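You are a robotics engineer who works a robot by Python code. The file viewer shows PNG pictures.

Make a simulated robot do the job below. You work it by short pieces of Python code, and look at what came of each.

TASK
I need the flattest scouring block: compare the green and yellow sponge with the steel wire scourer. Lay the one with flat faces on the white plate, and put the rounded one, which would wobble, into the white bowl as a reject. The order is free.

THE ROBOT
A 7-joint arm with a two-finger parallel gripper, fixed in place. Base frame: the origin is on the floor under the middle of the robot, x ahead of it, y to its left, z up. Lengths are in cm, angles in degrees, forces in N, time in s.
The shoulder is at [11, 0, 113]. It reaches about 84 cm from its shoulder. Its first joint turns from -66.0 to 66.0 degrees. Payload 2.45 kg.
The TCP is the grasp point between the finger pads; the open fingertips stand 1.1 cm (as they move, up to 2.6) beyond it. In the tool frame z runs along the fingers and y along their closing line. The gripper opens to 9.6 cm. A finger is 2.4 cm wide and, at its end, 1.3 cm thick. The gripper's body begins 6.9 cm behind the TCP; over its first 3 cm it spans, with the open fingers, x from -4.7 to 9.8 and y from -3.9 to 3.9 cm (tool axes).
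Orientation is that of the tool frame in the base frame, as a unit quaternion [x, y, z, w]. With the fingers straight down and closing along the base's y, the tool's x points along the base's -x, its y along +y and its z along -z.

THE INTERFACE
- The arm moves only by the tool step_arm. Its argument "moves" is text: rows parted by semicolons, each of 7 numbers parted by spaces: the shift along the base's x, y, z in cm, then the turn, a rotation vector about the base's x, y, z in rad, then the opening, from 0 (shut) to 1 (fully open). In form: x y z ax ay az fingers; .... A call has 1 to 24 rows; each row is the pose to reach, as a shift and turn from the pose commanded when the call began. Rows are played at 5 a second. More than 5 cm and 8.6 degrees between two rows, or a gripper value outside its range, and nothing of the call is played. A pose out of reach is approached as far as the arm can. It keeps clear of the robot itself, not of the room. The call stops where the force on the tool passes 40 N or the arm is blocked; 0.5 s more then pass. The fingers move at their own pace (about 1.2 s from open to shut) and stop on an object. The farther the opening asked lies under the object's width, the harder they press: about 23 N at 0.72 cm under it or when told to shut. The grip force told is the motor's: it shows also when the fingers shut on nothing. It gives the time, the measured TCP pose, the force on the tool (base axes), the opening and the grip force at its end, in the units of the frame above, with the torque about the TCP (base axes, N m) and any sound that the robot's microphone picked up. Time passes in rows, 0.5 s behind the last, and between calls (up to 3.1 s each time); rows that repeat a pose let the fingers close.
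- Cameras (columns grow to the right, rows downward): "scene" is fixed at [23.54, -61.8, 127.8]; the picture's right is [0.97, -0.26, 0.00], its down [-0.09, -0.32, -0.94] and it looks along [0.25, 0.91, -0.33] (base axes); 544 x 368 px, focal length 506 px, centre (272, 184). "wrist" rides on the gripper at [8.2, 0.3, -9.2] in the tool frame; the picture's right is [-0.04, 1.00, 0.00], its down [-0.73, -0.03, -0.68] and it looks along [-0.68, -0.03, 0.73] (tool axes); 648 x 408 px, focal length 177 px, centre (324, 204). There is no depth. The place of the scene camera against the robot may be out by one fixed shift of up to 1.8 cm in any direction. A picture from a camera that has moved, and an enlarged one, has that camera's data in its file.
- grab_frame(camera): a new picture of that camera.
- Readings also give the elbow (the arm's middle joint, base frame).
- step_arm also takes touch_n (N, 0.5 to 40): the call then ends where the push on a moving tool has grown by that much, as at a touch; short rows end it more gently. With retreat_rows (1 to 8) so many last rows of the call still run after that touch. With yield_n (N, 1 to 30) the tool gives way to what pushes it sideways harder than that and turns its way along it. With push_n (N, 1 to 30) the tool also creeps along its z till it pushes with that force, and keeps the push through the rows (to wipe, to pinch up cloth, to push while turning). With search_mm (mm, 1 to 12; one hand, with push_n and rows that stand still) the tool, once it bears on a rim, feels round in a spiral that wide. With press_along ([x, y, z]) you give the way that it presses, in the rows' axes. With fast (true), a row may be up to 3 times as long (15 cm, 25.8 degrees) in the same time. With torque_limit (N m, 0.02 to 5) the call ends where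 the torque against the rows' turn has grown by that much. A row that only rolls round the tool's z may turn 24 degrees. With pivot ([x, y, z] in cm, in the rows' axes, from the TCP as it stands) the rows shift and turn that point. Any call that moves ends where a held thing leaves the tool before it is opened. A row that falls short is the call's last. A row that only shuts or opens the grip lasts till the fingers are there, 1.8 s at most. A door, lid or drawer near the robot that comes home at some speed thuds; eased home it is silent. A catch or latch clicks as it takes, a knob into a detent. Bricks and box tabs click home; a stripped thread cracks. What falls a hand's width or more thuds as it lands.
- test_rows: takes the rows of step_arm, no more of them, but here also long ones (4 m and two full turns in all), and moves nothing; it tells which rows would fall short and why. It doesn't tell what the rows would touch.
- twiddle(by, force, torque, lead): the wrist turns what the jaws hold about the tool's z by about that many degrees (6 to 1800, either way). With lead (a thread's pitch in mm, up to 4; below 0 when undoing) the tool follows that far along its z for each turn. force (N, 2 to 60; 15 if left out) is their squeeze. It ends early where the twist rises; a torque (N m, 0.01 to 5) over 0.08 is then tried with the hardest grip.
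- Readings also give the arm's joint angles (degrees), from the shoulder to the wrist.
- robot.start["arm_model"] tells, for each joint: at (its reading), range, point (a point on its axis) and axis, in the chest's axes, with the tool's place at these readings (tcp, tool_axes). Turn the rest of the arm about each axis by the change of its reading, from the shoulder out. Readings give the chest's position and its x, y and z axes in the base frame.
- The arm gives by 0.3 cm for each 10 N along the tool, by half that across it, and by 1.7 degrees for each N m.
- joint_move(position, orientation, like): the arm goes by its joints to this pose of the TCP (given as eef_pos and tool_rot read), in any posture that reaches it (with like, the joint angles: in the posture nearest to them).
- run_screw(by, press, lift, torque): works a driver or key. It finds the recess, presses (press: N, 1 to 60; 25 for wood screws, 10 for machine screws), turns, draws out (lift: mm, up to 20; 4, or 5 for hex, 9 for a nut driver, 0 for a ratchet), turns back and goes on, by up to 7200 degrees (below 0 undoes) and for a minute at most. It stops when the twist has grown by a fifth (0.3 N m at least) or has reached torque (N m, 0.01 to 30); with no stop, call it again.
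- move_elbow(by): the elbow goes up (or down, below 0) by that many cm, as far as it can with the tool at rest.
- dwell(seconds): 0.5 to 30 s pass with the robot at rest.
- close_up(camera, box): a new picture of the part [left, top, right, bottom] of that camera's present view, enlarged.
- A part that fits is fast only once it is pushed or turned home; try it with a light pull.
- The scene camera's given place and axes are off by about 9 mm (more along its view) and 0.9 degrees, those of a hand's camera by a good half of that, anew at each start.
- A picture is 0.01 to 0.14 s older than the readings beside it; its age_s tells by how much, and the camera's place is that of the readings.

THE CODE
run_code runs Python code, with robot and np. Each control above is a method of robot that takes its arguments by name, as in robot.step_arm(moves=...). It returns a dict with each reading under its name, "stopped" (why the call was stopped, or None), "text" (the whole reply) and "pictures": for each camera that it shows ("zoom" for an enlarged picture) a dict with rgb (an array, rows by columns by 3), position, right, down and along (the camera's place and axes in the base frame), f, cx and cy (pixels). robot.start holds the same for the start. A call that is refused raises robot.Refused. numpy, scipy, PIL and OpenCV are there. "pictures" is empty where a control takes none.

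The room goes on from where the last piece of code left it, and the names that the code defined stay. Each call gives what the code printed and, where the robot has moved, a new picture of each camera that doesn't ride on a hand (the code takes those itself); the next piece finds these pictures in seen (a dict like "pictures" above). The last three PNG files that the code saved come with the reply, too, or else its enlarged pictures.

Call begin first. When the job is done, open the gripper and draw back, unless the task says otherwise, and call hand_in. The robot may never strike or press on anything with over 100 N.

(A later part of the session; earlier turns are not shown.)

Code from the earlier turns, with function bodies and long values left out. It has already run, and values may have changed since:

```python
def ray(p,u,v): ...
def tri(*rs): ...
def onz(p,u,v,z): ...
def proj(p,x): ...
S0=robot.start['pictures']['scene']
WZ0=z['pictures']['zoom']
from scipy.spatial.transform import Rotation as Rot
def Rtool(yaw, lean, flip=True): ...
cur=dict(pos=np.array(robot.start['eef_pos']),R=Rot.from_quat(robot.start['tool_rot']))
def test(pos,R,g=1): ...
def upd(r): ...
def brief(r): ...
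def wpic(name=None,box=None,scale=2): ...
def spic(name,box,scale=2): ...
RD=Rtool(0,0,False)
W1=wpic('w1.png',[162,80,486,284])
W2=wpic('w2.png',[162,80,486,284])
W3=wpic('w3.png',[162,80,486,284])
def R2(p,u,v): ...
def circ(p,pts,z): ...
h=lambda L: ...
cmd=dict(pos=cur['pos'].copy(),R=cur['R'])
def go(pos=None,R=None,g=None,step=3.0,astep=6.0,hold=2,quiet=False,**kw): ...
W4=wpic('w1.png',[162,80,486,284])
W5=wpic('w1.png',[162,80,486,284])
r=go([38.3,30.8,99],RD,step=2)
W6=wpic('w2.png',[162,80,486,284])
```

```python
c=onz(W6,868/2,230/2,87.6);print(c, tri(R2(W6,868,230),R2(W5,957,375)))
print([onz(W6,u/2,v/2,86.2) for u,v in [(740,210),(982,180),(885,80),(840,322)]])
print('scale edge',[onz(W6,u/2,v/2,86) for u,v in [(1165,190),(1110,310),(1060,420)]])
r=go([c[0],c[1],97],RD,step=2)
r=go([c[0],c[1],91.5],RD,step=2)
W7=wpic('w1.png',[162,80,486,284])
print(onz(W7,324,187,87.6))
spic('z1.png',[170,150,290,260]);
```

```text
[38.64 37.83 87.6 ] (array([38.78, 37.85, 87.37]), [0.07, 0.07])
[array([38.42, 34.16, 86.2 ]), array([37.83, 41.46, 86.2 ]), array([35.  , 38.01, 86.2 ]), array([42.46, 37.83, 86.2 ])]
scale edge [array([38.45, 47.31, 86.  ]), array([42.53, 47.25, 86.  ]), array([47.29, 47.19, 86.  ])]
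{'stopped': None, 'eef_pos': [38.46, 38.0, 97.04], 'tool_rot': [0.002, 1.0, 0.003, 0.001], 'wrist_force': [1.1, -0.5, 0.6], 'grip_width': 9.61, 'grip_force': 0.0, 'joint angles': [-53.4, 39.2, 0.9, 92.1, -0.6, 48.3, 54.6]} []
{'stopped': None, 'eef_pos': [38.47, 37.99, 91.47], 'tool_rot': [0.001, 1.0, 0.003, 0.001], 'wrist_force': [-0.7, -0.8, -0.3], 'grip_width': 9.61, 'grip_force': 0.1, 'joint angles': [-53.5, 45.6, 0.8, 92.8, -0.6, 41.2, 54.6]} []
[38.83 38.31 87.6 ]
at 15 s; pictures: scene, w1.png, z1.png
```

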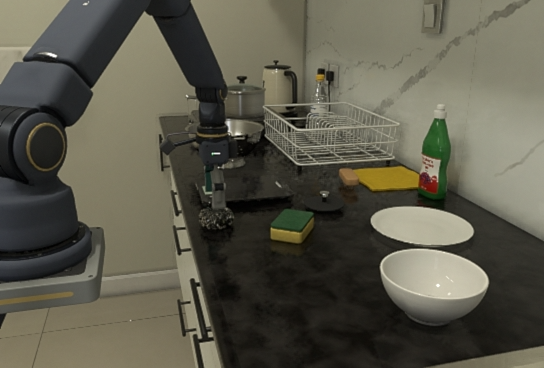

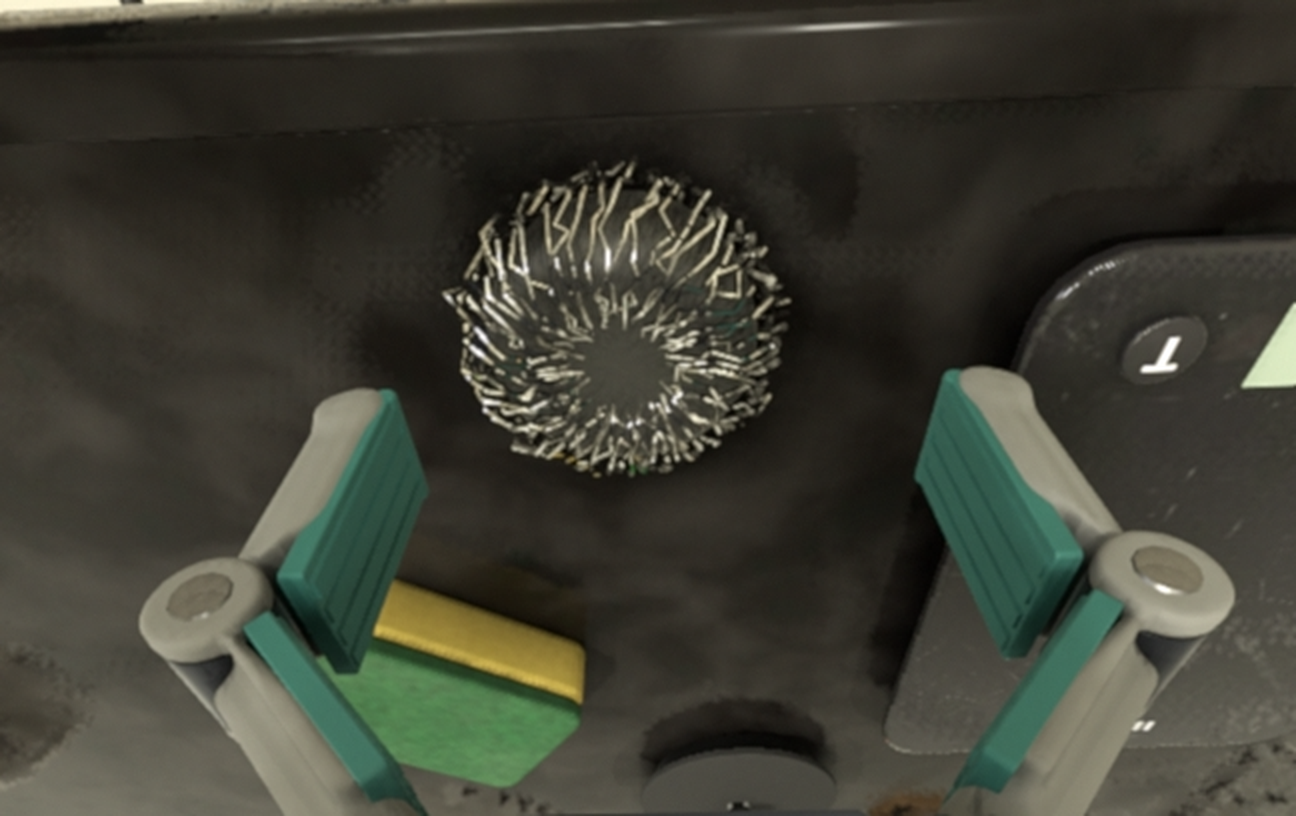

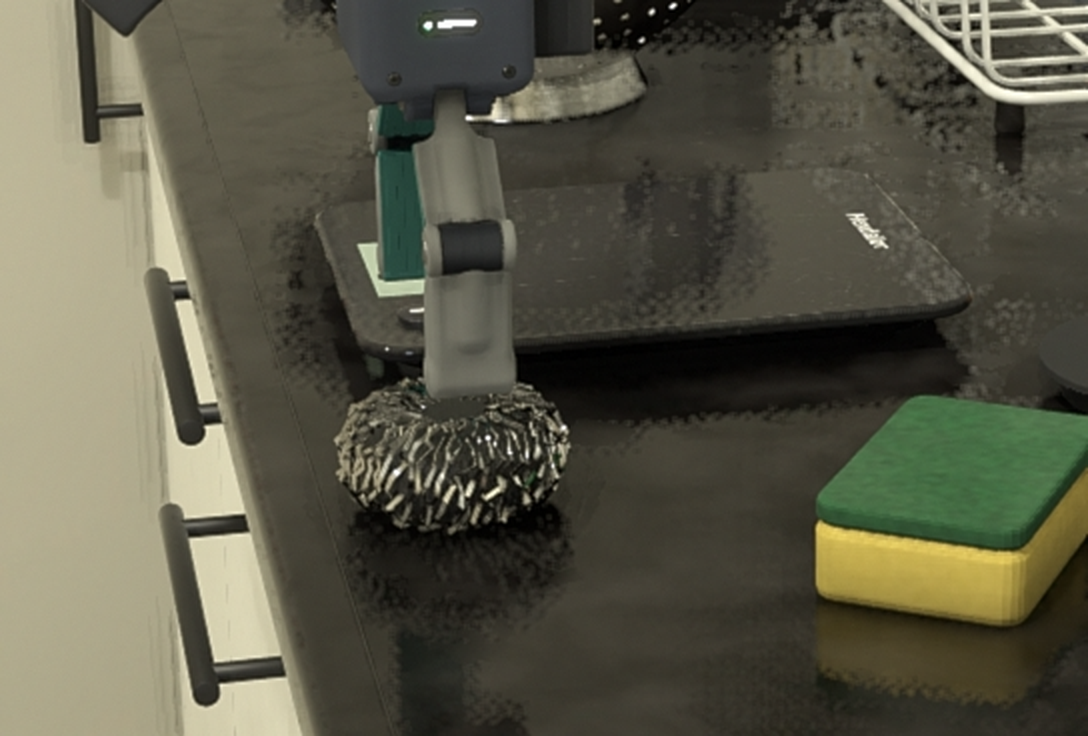

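```python
def T(v): return cur['pos']+cur['R'].apply(v)
print([list(proj(W7,T([x,y,1.1]))*2) for x in (1.2,-1.2) for y in(-4.8,4.8)])
c=onz(W7,625/2,372/2,87.5);print(c)
r=go(cmd['pos']+[0.2,-0.3,-2],step=1)
r=go([cmd['pos'][0],cmd['pos'][1],85.0],step=0.3,touch_n=2.5,hold=0)
print(r['text'])
W8=wpic('w1.png',[162,80,486,284])
spic('z1.png',[170,150,290,260]);
```

```text
[[np.float64(357.8), np.float64(395.8)], [np.float64(903.2), np.float64(377.0)], [np.float64(395.8), np.float64(495.2)], [np.float64(878.4), np.float64(480.4)]]
[38.82 37.81 87.5 ]
{'stopped': None, 'eef_pos': [38.62, 37.68, 89.61], 'tool_rot': [0.001, 1.0, 0.003, 0.001], 'wrist_force': [0.2, 0.0, -1.0], 'grip_width': 9.61, 'grip_force': 0.1, 'joint angles': [-53.0, 47.6, 0.8, 93.5, -0.6, 38.5, 54.1]} []
RESYNC stopped in row 13: the force on the tool changed by as much as was asked; the commanded pose now lies on the row's line, as far along as the tool got [38.84 37.53 85.  ] [38.59 37.66 86.17]
{'stopped': "stopped in row 13: the force on the tool changed by as much as was asked; the commanded pose now lies on the row's line, as far along as the tool got", 'eef_pos': [38.59, 37.66, 86.17], 'tool_rot': [0.002, 1.0, 0.003, 0.001], 'wrist_force': [0.3, 0.3, 1.0], 'grip_width': 9.61, 'grip_force': 0.3, 'joint angles': [-53.2, 52.3, 0.6, 92.6, -0.6, 34.7, 54.2]} []
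time: 19.4
eef_pos: [38.59, 37.66, 86.17]
tool_rot: [0.002, 1.0, 0.003, 0.001]
wrist_force: [0.3, 0.3, 1.0]
moment: [-0.08, 0.02, 0.0]
grip_width: 9.61
grip_force: 0.3
joint angles: [-53.2, 52.3, 0.6, 92.6, -0.6, 34.7, 54.2]
elbow: [27.37, 21.76, 130.49]
joints allow a turn about the tool's z of: [130.0, -270.0]
chest position: [11.03, -0.01, 113.03]
chest axes: [[1.0, 0.0, 0.0], [0.0, 1.0, 0.0], [0.0, 0.0, 1.0]]
stopped in row 13: the force on the tool changed by as much as was asked; the commanded pose now lies on the row's line, as far along as the tool got
at 19 s; pictures: scene, w1.png, z1.png
```

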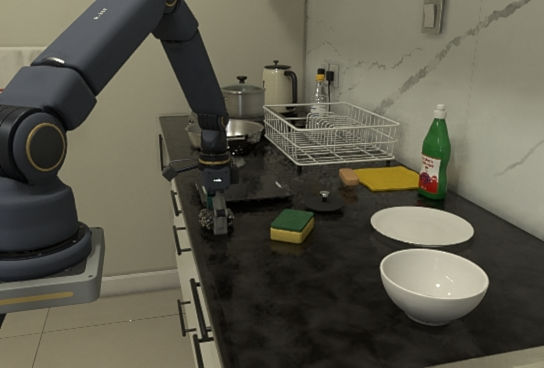

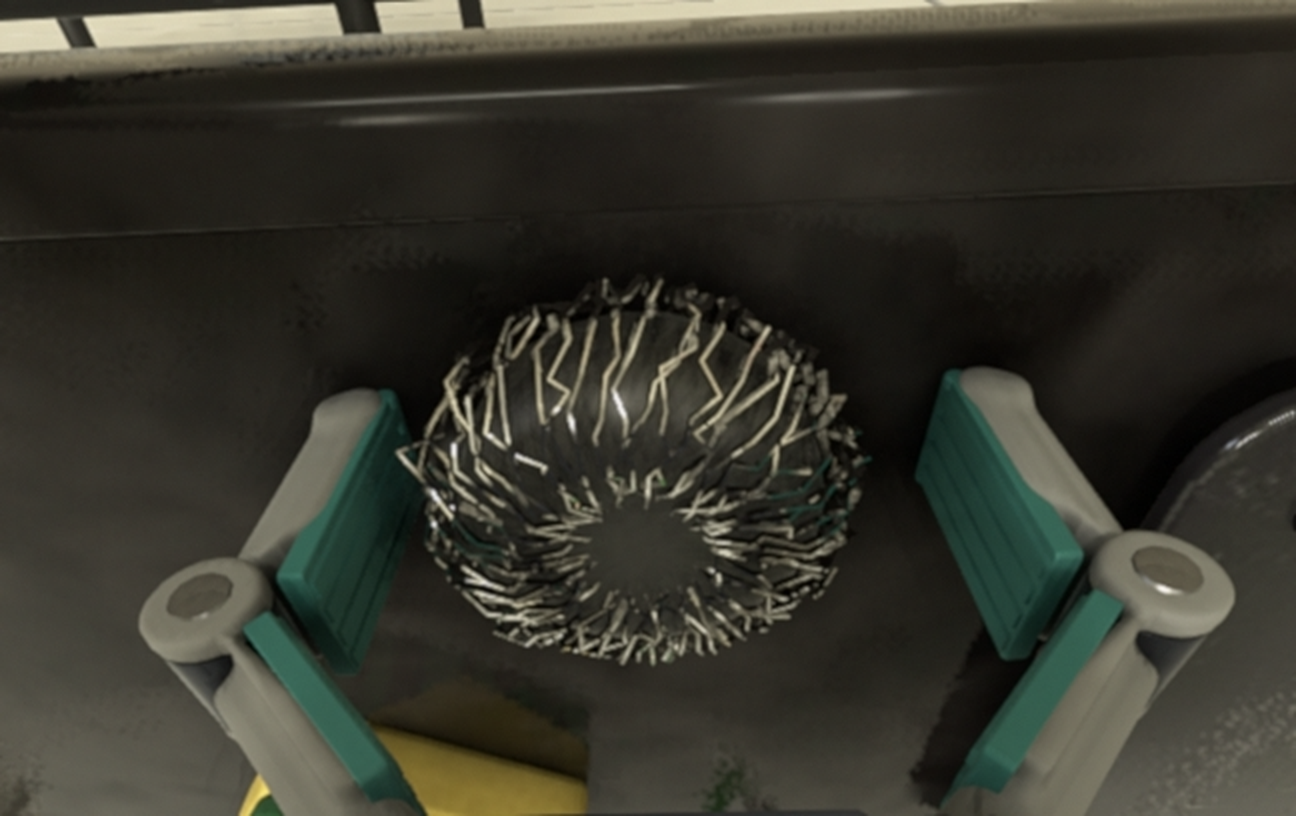

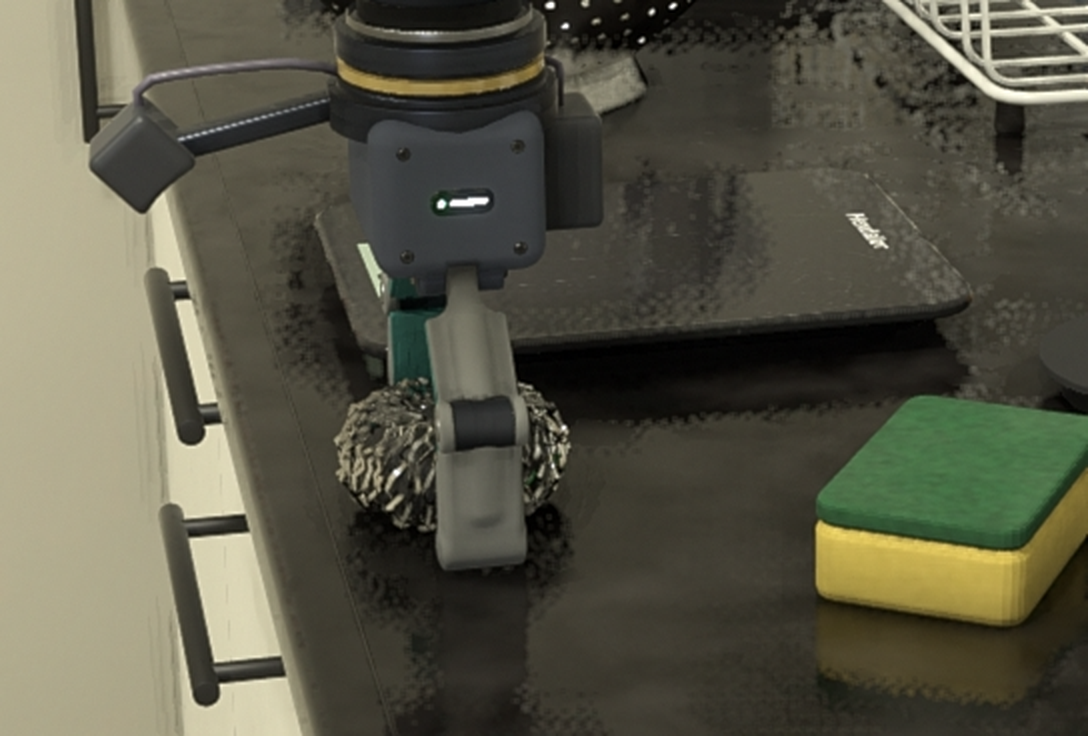

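```python
r=go(cmd['pos']+[0,0,1.3],step=0.7)
r=go(cmd['pos']+[0,-0.45,0],step=0.7)
for wd in (7.6,7.2,6.8,6.4,6.0):
    r=go(g=wd/9.6,hold=3)
    if r['grip_force']>7: break
W9=wpic('w1.png',[162,80,486,284])
spic('z1.png',[170,150,290,260]);
```

```text
{'stopped': None, 'eef_pos': [38.47, 37.72, 87.38], 'tool_rot': [0.001, 1.0, 0.003, 0.001], 'wrist_force': [-0.1, -0.3, -0.1], 'grip_width': 9.61, 'grip_force': 0.1, 'joint angles': [-53.3, 50.5, 0.7, 93.2, -0.6, 35.9, 54.2]} []
{'stopped': None, 'eef_pos': [38.61, 37.28, 87.38], 'tool_rot': [0.001, 1.0, 0.004, 0.001], 'wrist_force': [0.6, 0.2, -0.4], 'grip_width': 9.61, 'grip_force': 0.1, 'joint angles': [-52.9, 50.2, 0.7, 93.9, -0.6, 35.5, 53.9]} []
{'stopped': None, 'eef_pos': [38.57, 37.13, 87.44], 'tool_rot': [0.001, 1.0, 0.004, 0.001], 'wrist_force': [-0.6, 0.5, 0.2], 'grip_width': 7.59, 'grip_force': 0.0, 'joint angles': [-52.9, 50.1, 0.7, 94.1, -0.6, 35.3, 53.8]} []
{'stopped': None, 'eef_pos': [38.57, 37.14, 87.44], 'tool_rot': [0.001, 1.0, 0.004, 0.001], 'wrist_force': [-0.2, -0.6, 0.1], 'grip_width': 7.17, 'grip_force': 0.1, 'joint angles': [-52.9, 50.1, 0.7, 94.1, -0.6, 35.3, 53.8]} []
{'stopped': None, 'eef_pos': [38.64, 37.26, 87.57], 'tool_rot': [0.001, 1.0, 0.004, 0.001], 'wrist_force': [-0.6, -1.4, 5.1], 'grip_width': 6.44, 'grip_force': 13.4, 'joint angles': [-52.9, 49.9, 0.7, 94.2, -0.6, 35.5, 53.8]} []
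at 25 s; pictures: scene, w1.png, z1.png
```

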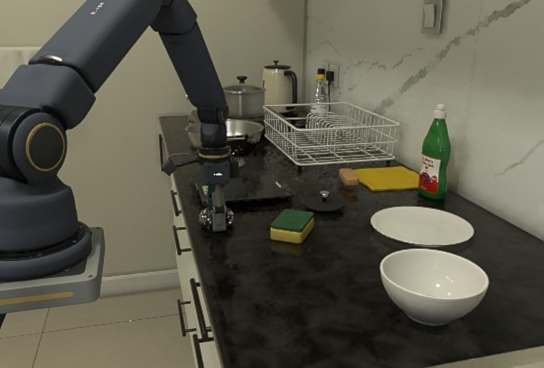

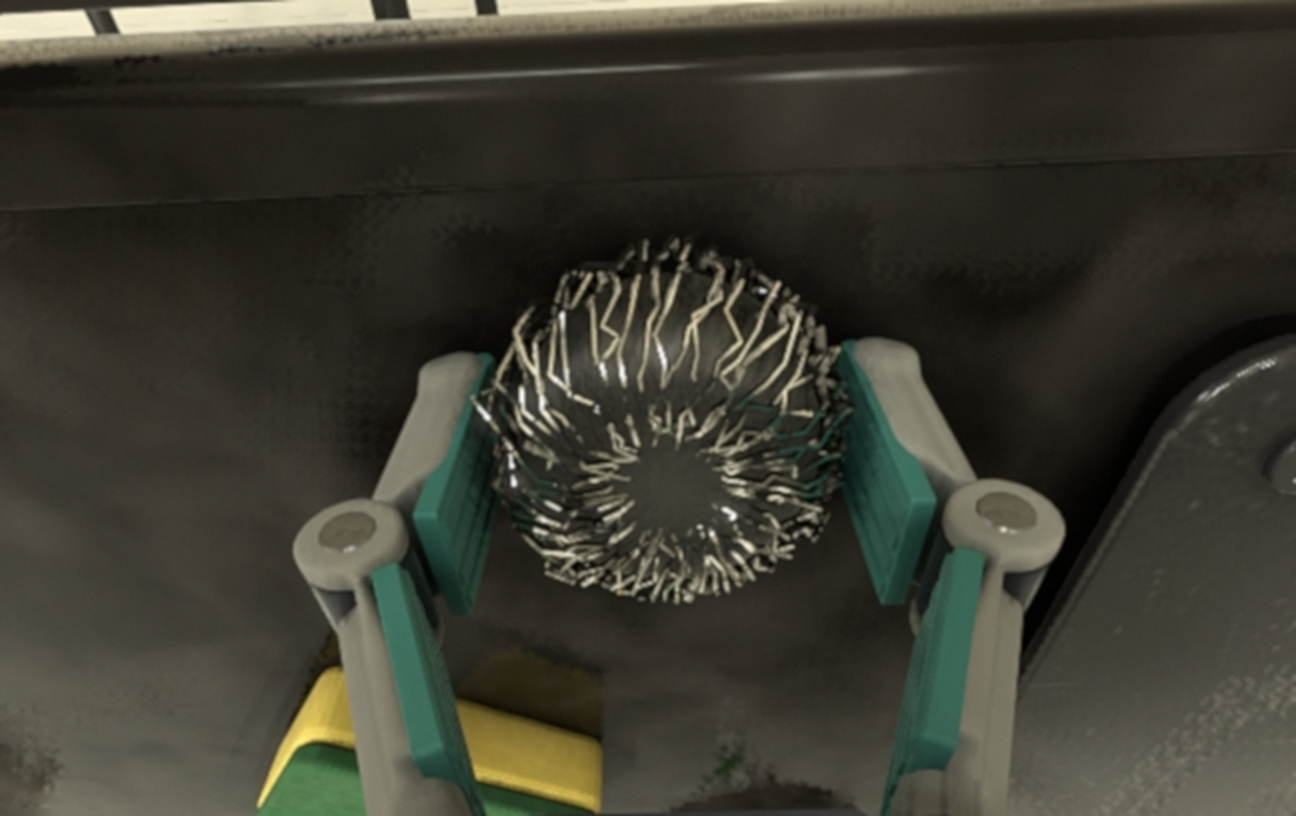

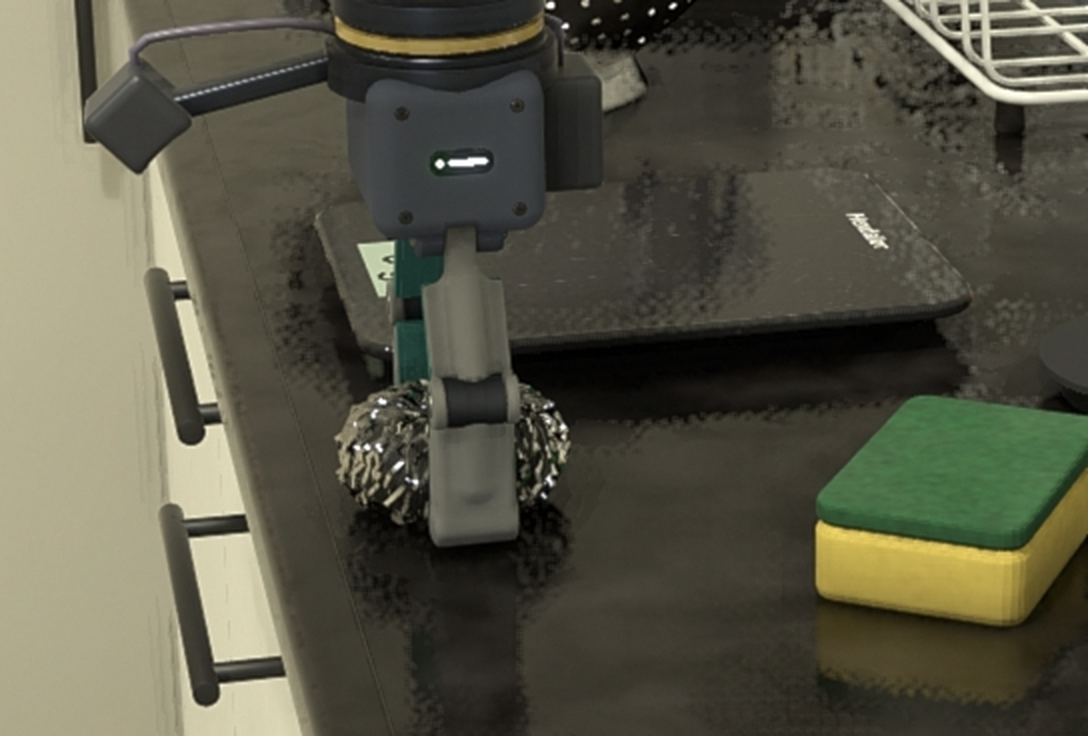

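```python
r=go(cmd['pos']+[0,0,4],step=1)
r=go([39,36,102],step=2)
if r['grip_force']>5 and r['grip_width']>5.5:
    r=go([60,-3.2,102],step=2.5)
W10=wpic('w1.png',[162,80,486,284])
spic('z1.png',[340,150,544,340]);
```

```text
RESYNC stopped in row 3: the held thing left the tool; the commanded pose is now the measured one [38.59 37.21 91.47] [38.68 37.04 88.16]
{'stopped': 'stopped in row 3: the held thing left the tool; the commanded pose is now the measured one', 'eef_pos': [38.68, 37.04, 88.16], 'tool_rot': [0.001, 1.0, 0.004, 0.001], 'wrist_force': [1.2, -0.7, -0.3], 'grip_width': 6.79, 'grip_force': 0.3, 'joint angles': [-52.8, 49.0, 0.7, 94.3, -0.6, 36.2, 53.7]} []
{'stopped': None, 'eef_pos': [38.92, 36.1, 101.75], 'tool_rot': [0.001, 1.0, 0.004, 0.001], 'wrist_force': [-0.5, 0.0, -0.8], 'grip_width': 6.79, 'grip_force': 0.0, 'joint angles': [-51.5, 32.8, 0.9, 93.1, -0.3, 53.6, 52.4]} []
at 28 s; pictures: scene, w1.png, z1.png
```

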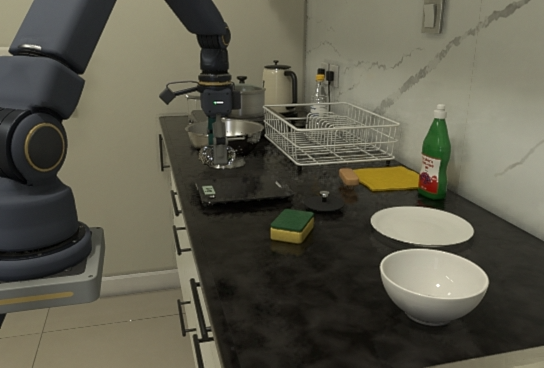

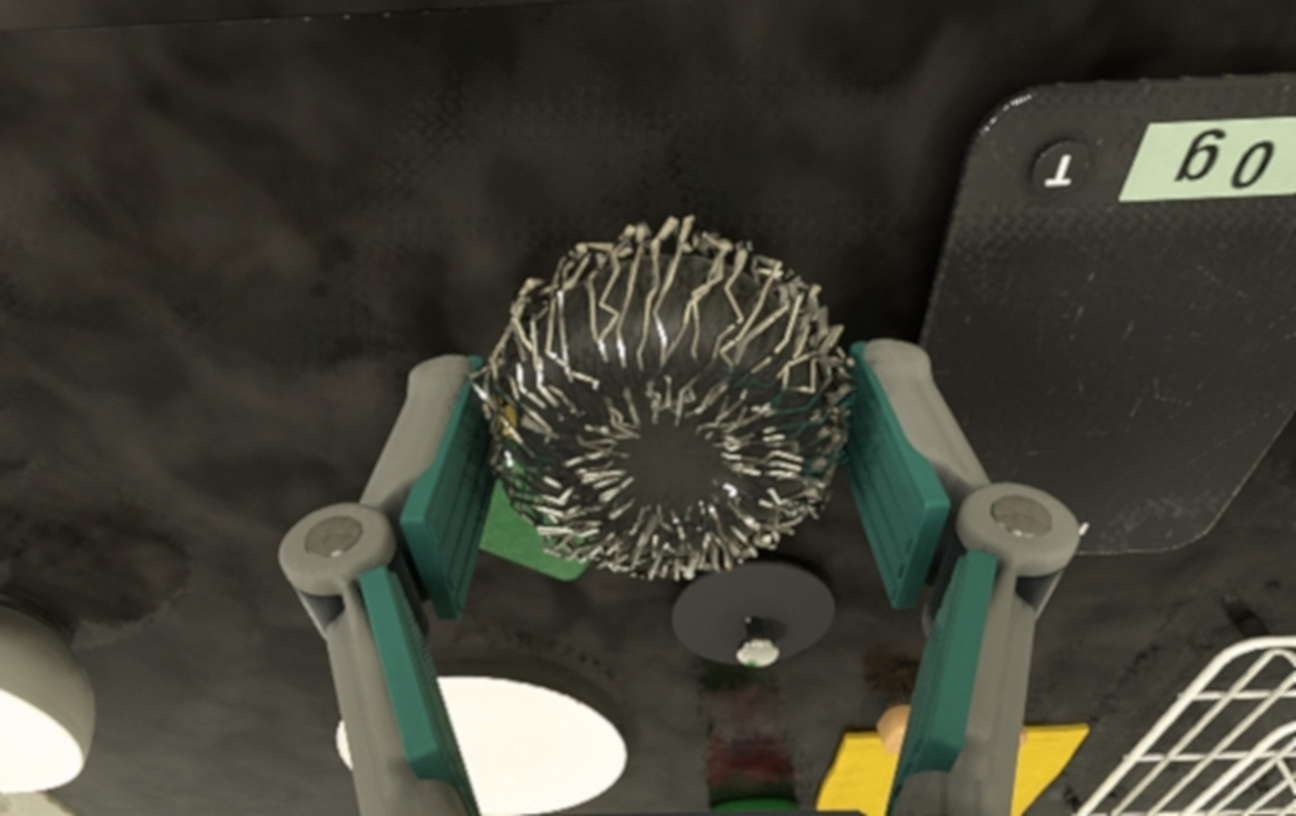

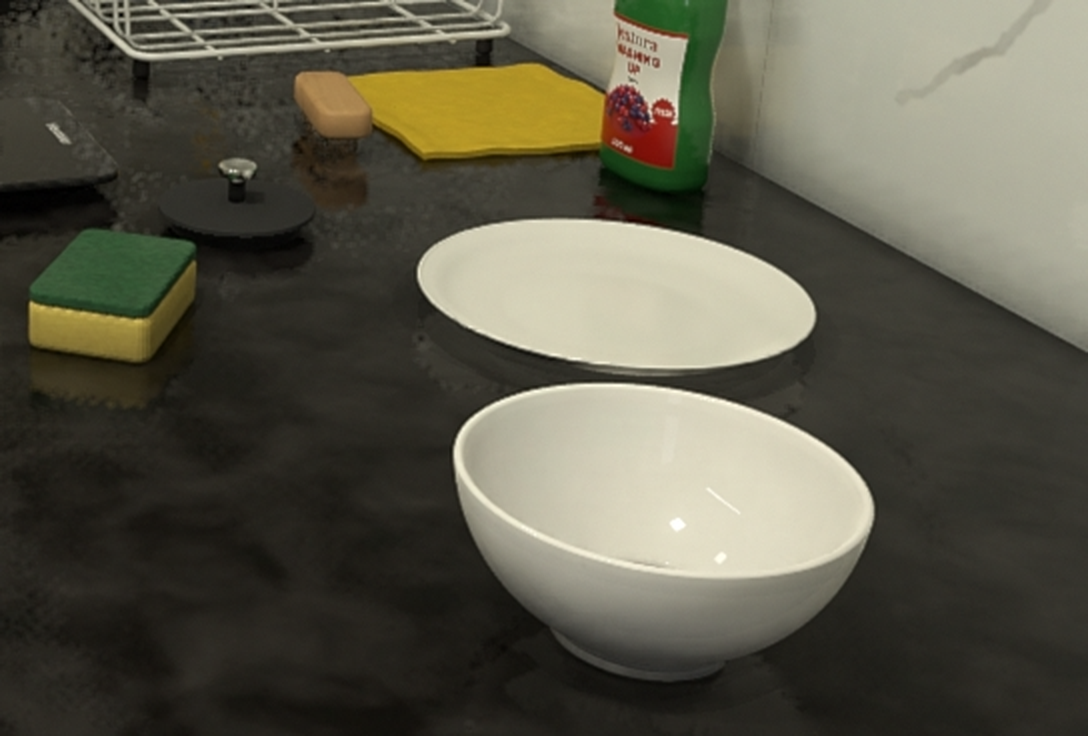

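```python
r=go(g=6.1/9.6,hold=4)
r=robot.dwell(seconds=1);upd(r);brief(r)
W10=wpic('w1.png',[162,80,486,284])
spic('z1.png',[160,90,280,200]);
```

```text
{'stopped': None, 'eef_pos': [38.9, 36.1, 101.73], 'tool_rot': [0.001, 1.0, 0.004, 0.001], 'wrist_force': [-0.8, -0.6, 1.1], 'grip_width': 6.12, 'grip_force': 2.2, 'joint angles': [-51.5, 32.8, 0.9, 93.2, -0.3, 53.6, 52.5]} []
{'stopped': None, 'eef_pos': [38.9, 36.1, 101.73], 'tool_rot': [0.001, 1.0, 0.004, 0.001], 'wrist_force': [0.1, 0.3, 0.3], 'grip_width': 6.12, 'grip_force': 2.0, 'joint angles': [-51.5, 32.8, 0.9, 93.2, -0.3, 53.6, 52.5]} []
at 30 s; pictures: scene, w1.png, z1.png
```

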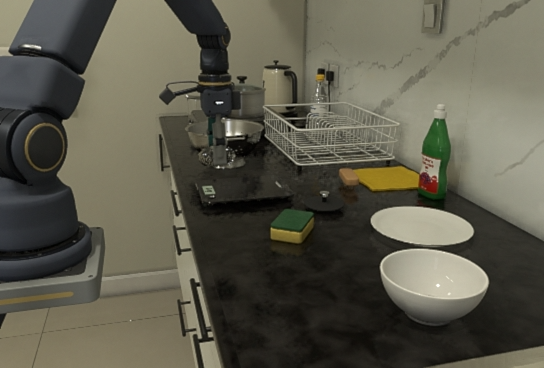

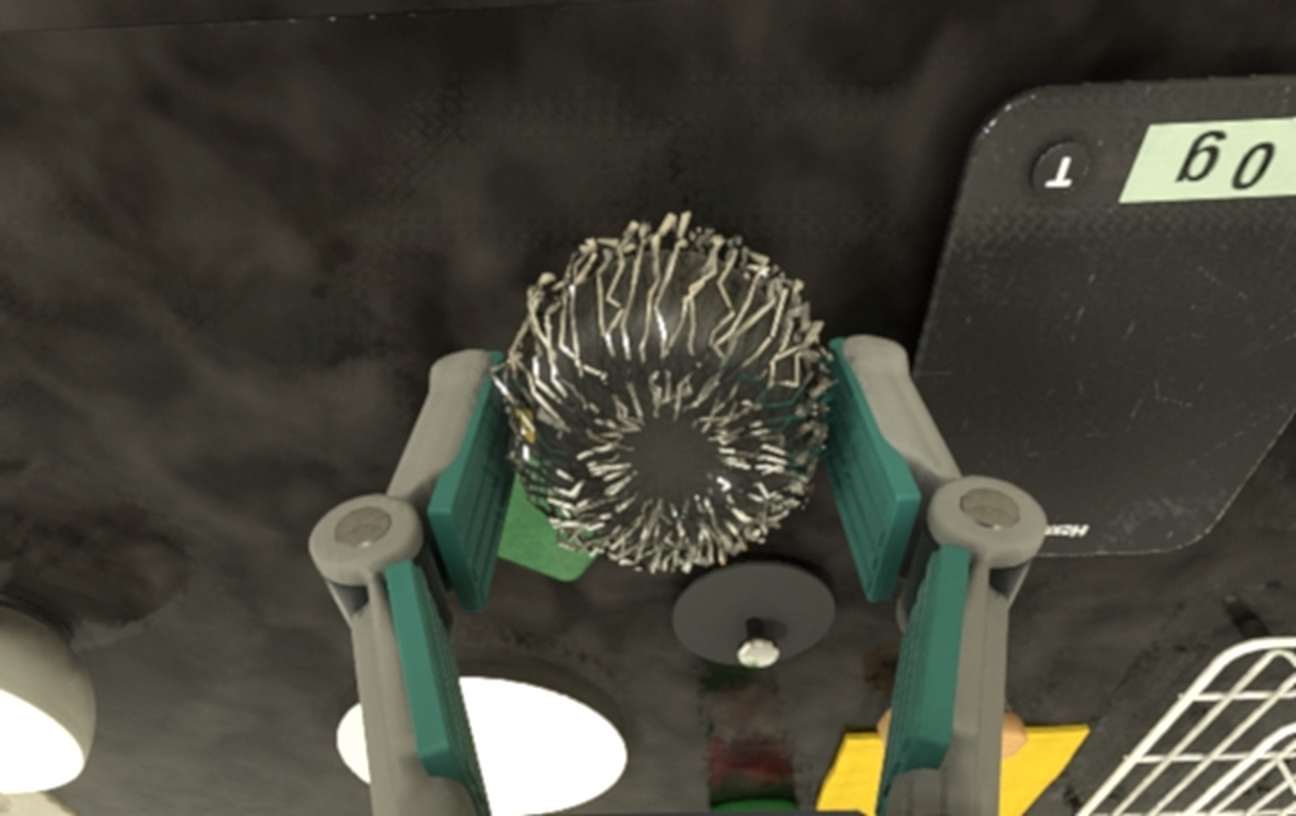

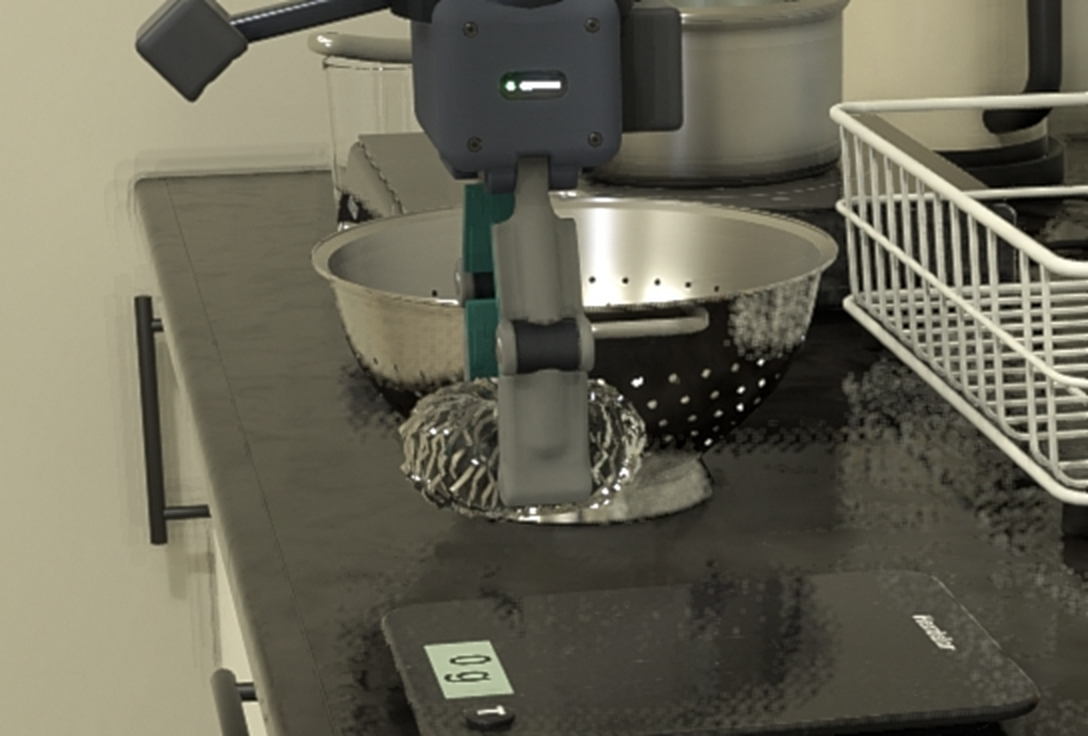

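```python
r=go(g=5.5/9.6,hold=4)
W10=wpic('w0.png',[162,80,486,284])
if r['grip_force']>3:
    r=go([52,14,100],step=1.5)
    if not r['stopped']: r=go([60,-3.2,100],step=1.5)
W11=wpic('w1.png',[162,80,486,284])
spic('z1.png',[340,150,544,340]);
```

```text
{'stopped': None, 'eef_pos': [38.9, 36.1, 101.72], 'tool_rot': [0.001, 1.0, 0.004, 0.001], 'wrist_force': [0.1, 0.3, -0.9], 'grip_width': 5.68, 'grip_force': 3.8, 'joint angles': [-51.5, 32.8, 0.8, 93.2, -0.3, 53.6, 52.5]} []
{'stopped': None, 'eef_pos': [52.02, 14.15, 100.04], 'tool_rot': [0.001, 1.0, 0.004, 0.001], 'wrist_force': [0.0, -1.2, 0.1], 'grip_width': 5.68, 'grip_force': 2.9, 'joint angles': [-20.4, 31.2, -2.0, 99.9, 2.0, 48.6, 17.4]} []
{'stopped': None, 'eef_pos': [59.91, -2.93, 100.16], 'tool_rot': [0.001, 1.0, 0.004, 0.001], 'wrist_force': [-0.9, -0.4, -0.1], 'grip_width': 5.68, 'grip_force': 3.8, 'joint angles': [1.5, 39.6, -3.3, 84.2, 3.1, 56.2, -5.7]} []
at 40 s; pictures: scene, w0.png, w1.png, z1.png
```

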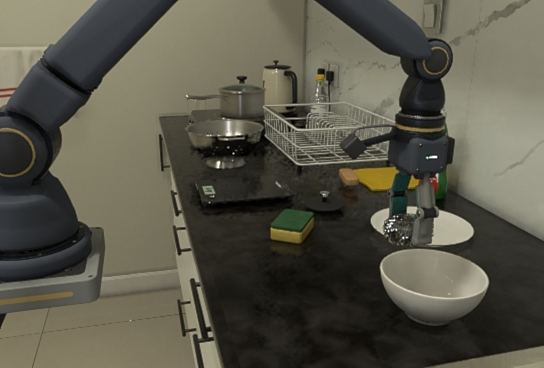

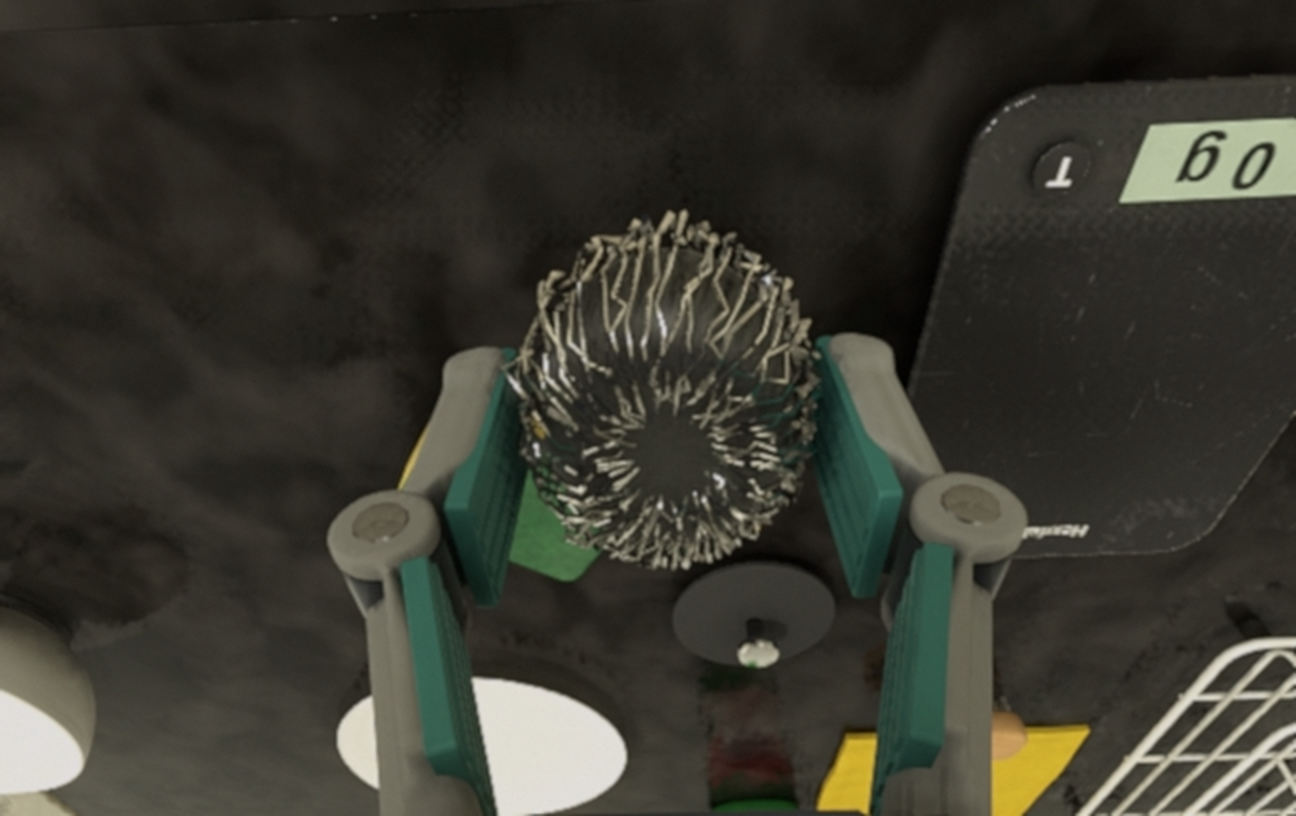

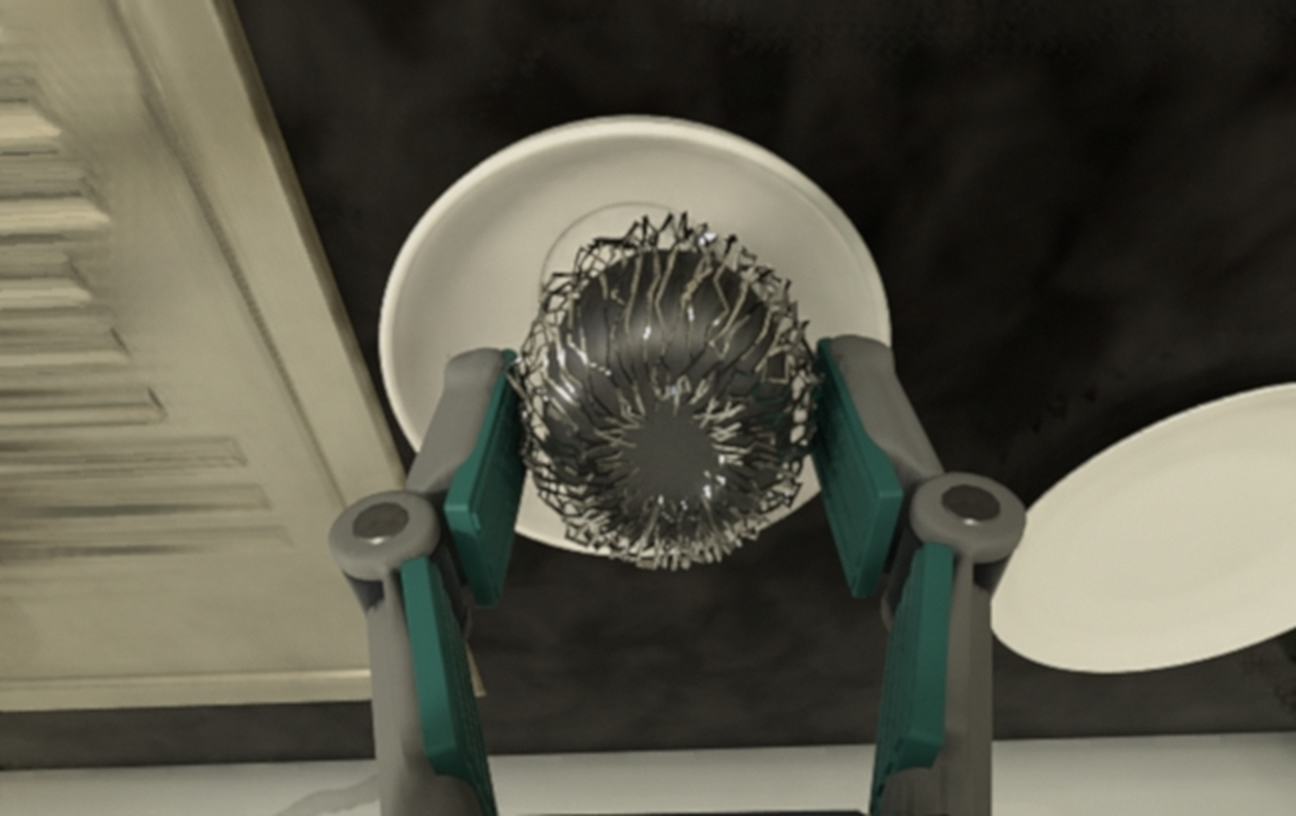

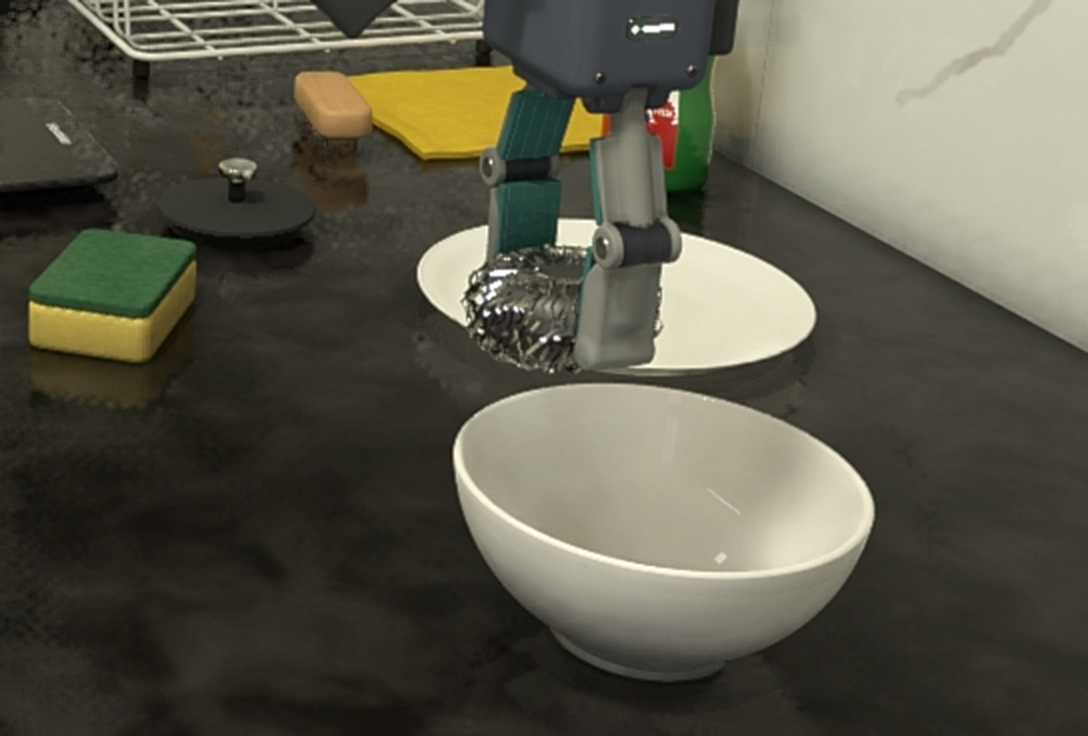

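```python
for zz in (91,91.5,92,92.5):
    print('bowl',zz,circ(W1,h([(493,392),(809,390),(650,522),(650,263)]),zz),circ(W11,h([(379,340),(890,330),(635,116),(420,455),(520,537),(815,493),(450,200),(800,182)]),zz))
print('floor',tri(R2(W1,650,290),R2(W11,637,203)))
r=go([63.5,-3.9,97],step=1.2)
W12=wpic('w1.png',[162,80,486,284])
spic('z1.png',[340,170,520,340]);
```

```text
bowl 91 (array([64.12, -3.19]), 7.65) (array([64.29, -3.2 ]), 7.67)
bowl 91.5 (array([63.75, -3.19]), 7.51) (array([63.95, -3.18]), 7.46)
bowl 92 (array([63.4 , -3.17]), 7.38) (array([63.61, -3.16]), 7.25)
bowl 92.5 (array([63.03, -3.16]), 7.25) (array([63.26, -3.14]), 7.04)
floor (array([60.77, -3.04, 84.86]), [0.05, 0.05])
{'stopped': None, 'eef_pos': [63.38, -3.74, 97.2], 'tool_rot': [0.001, 1.0, 0.004, 0.002], 'wrist_force': [-0.4, -0.3, 0.1], 'grip_width': 5.68, 'grip_force': 4.1, 'joint angles': [2.5, 48.2, -3.1, 74.2, 3.3, 57.6, -6.3]} []
at 41 s; pictures: scene, w1.png, z1.png
```

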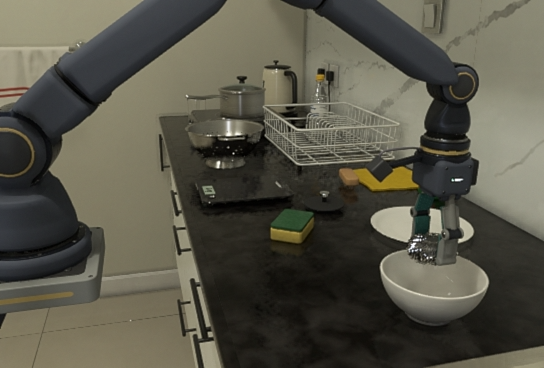

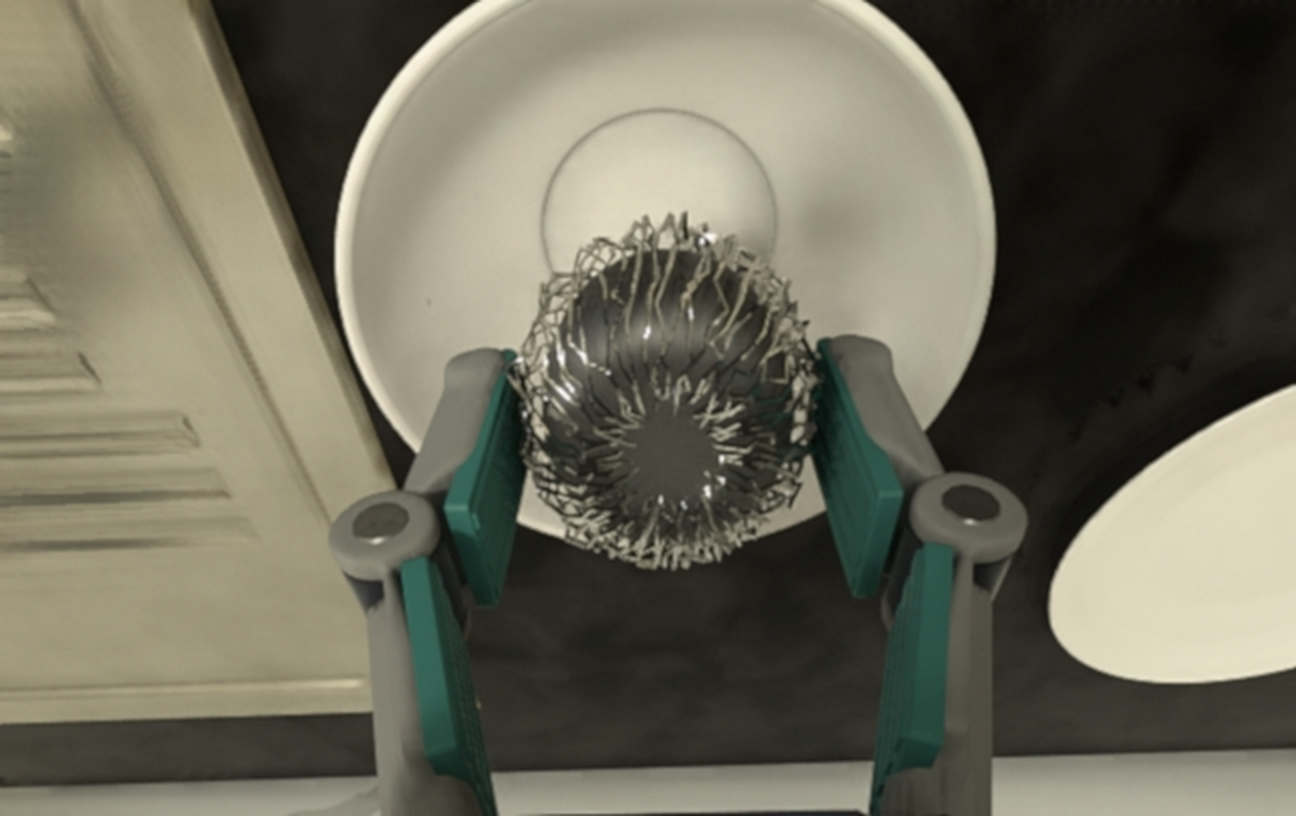

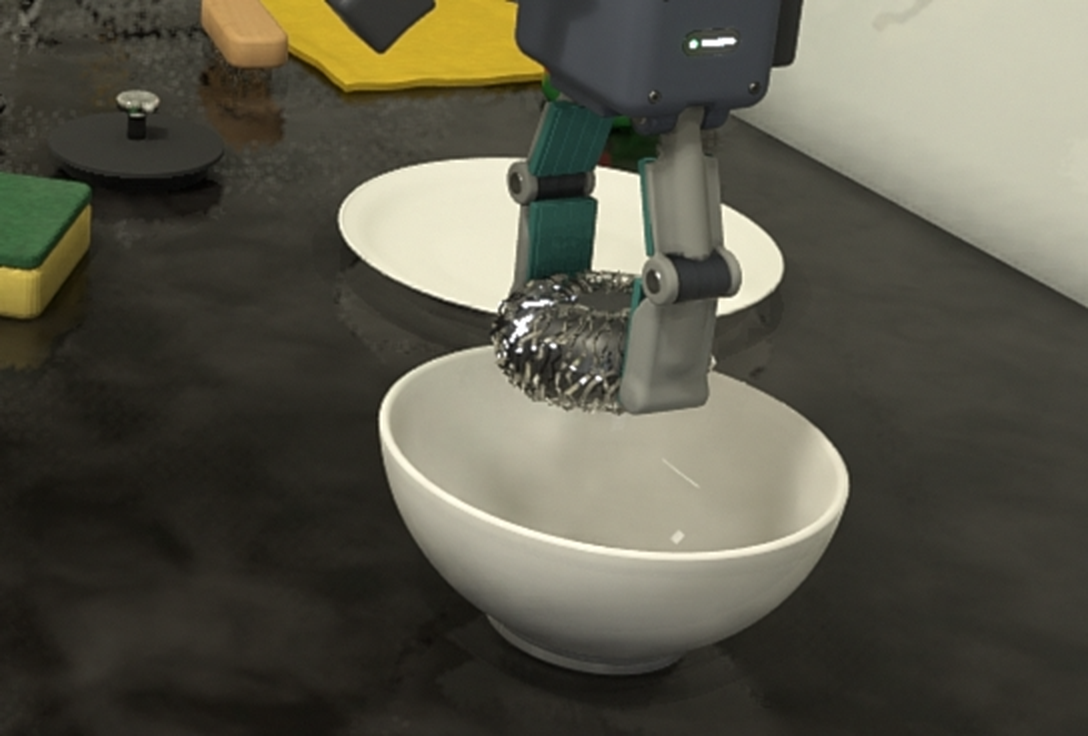

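```python
r=go([64.2,-4.0,94],step=1.0)
r=go([64.2,-4.0,89.2],step=0.4,touch_n=2.5,hold=1)
W13=wpic('w1.png',[162,60,486,264])
spic('z1.png',[340,170,520,340]);
```

```text
{'stopped': None, 'eef_pos': [64.22, -3.84, 93.9], 'tool_rot': [0.001, 1.0, 0.004, 0.001], 'wrist_force': [-0.2, 0.2, -0.2], 'grip_width': 5.68, 'grip_force': 3.2, 'joint angles': [2.6, 52.5, -2.9, 72.6, 3.4, 54.9, -6.3]} []
{'stopped': None, 'eef_pos': [64.17, -3.77, 89.17], 'tool_rot': [0.001, 1.0, 0.004, 0.002], 'wrist_force': [-0.7, 0.1, 0.9], 'grip_width': 5.68, 'grip_force': 3.2, 'joint angles': [2.8, 57.8, -2.6, 72.3, 3.6, 49.9, -6.5]} []
at 45 s; pictures: scene, w1.png, z1.png
```

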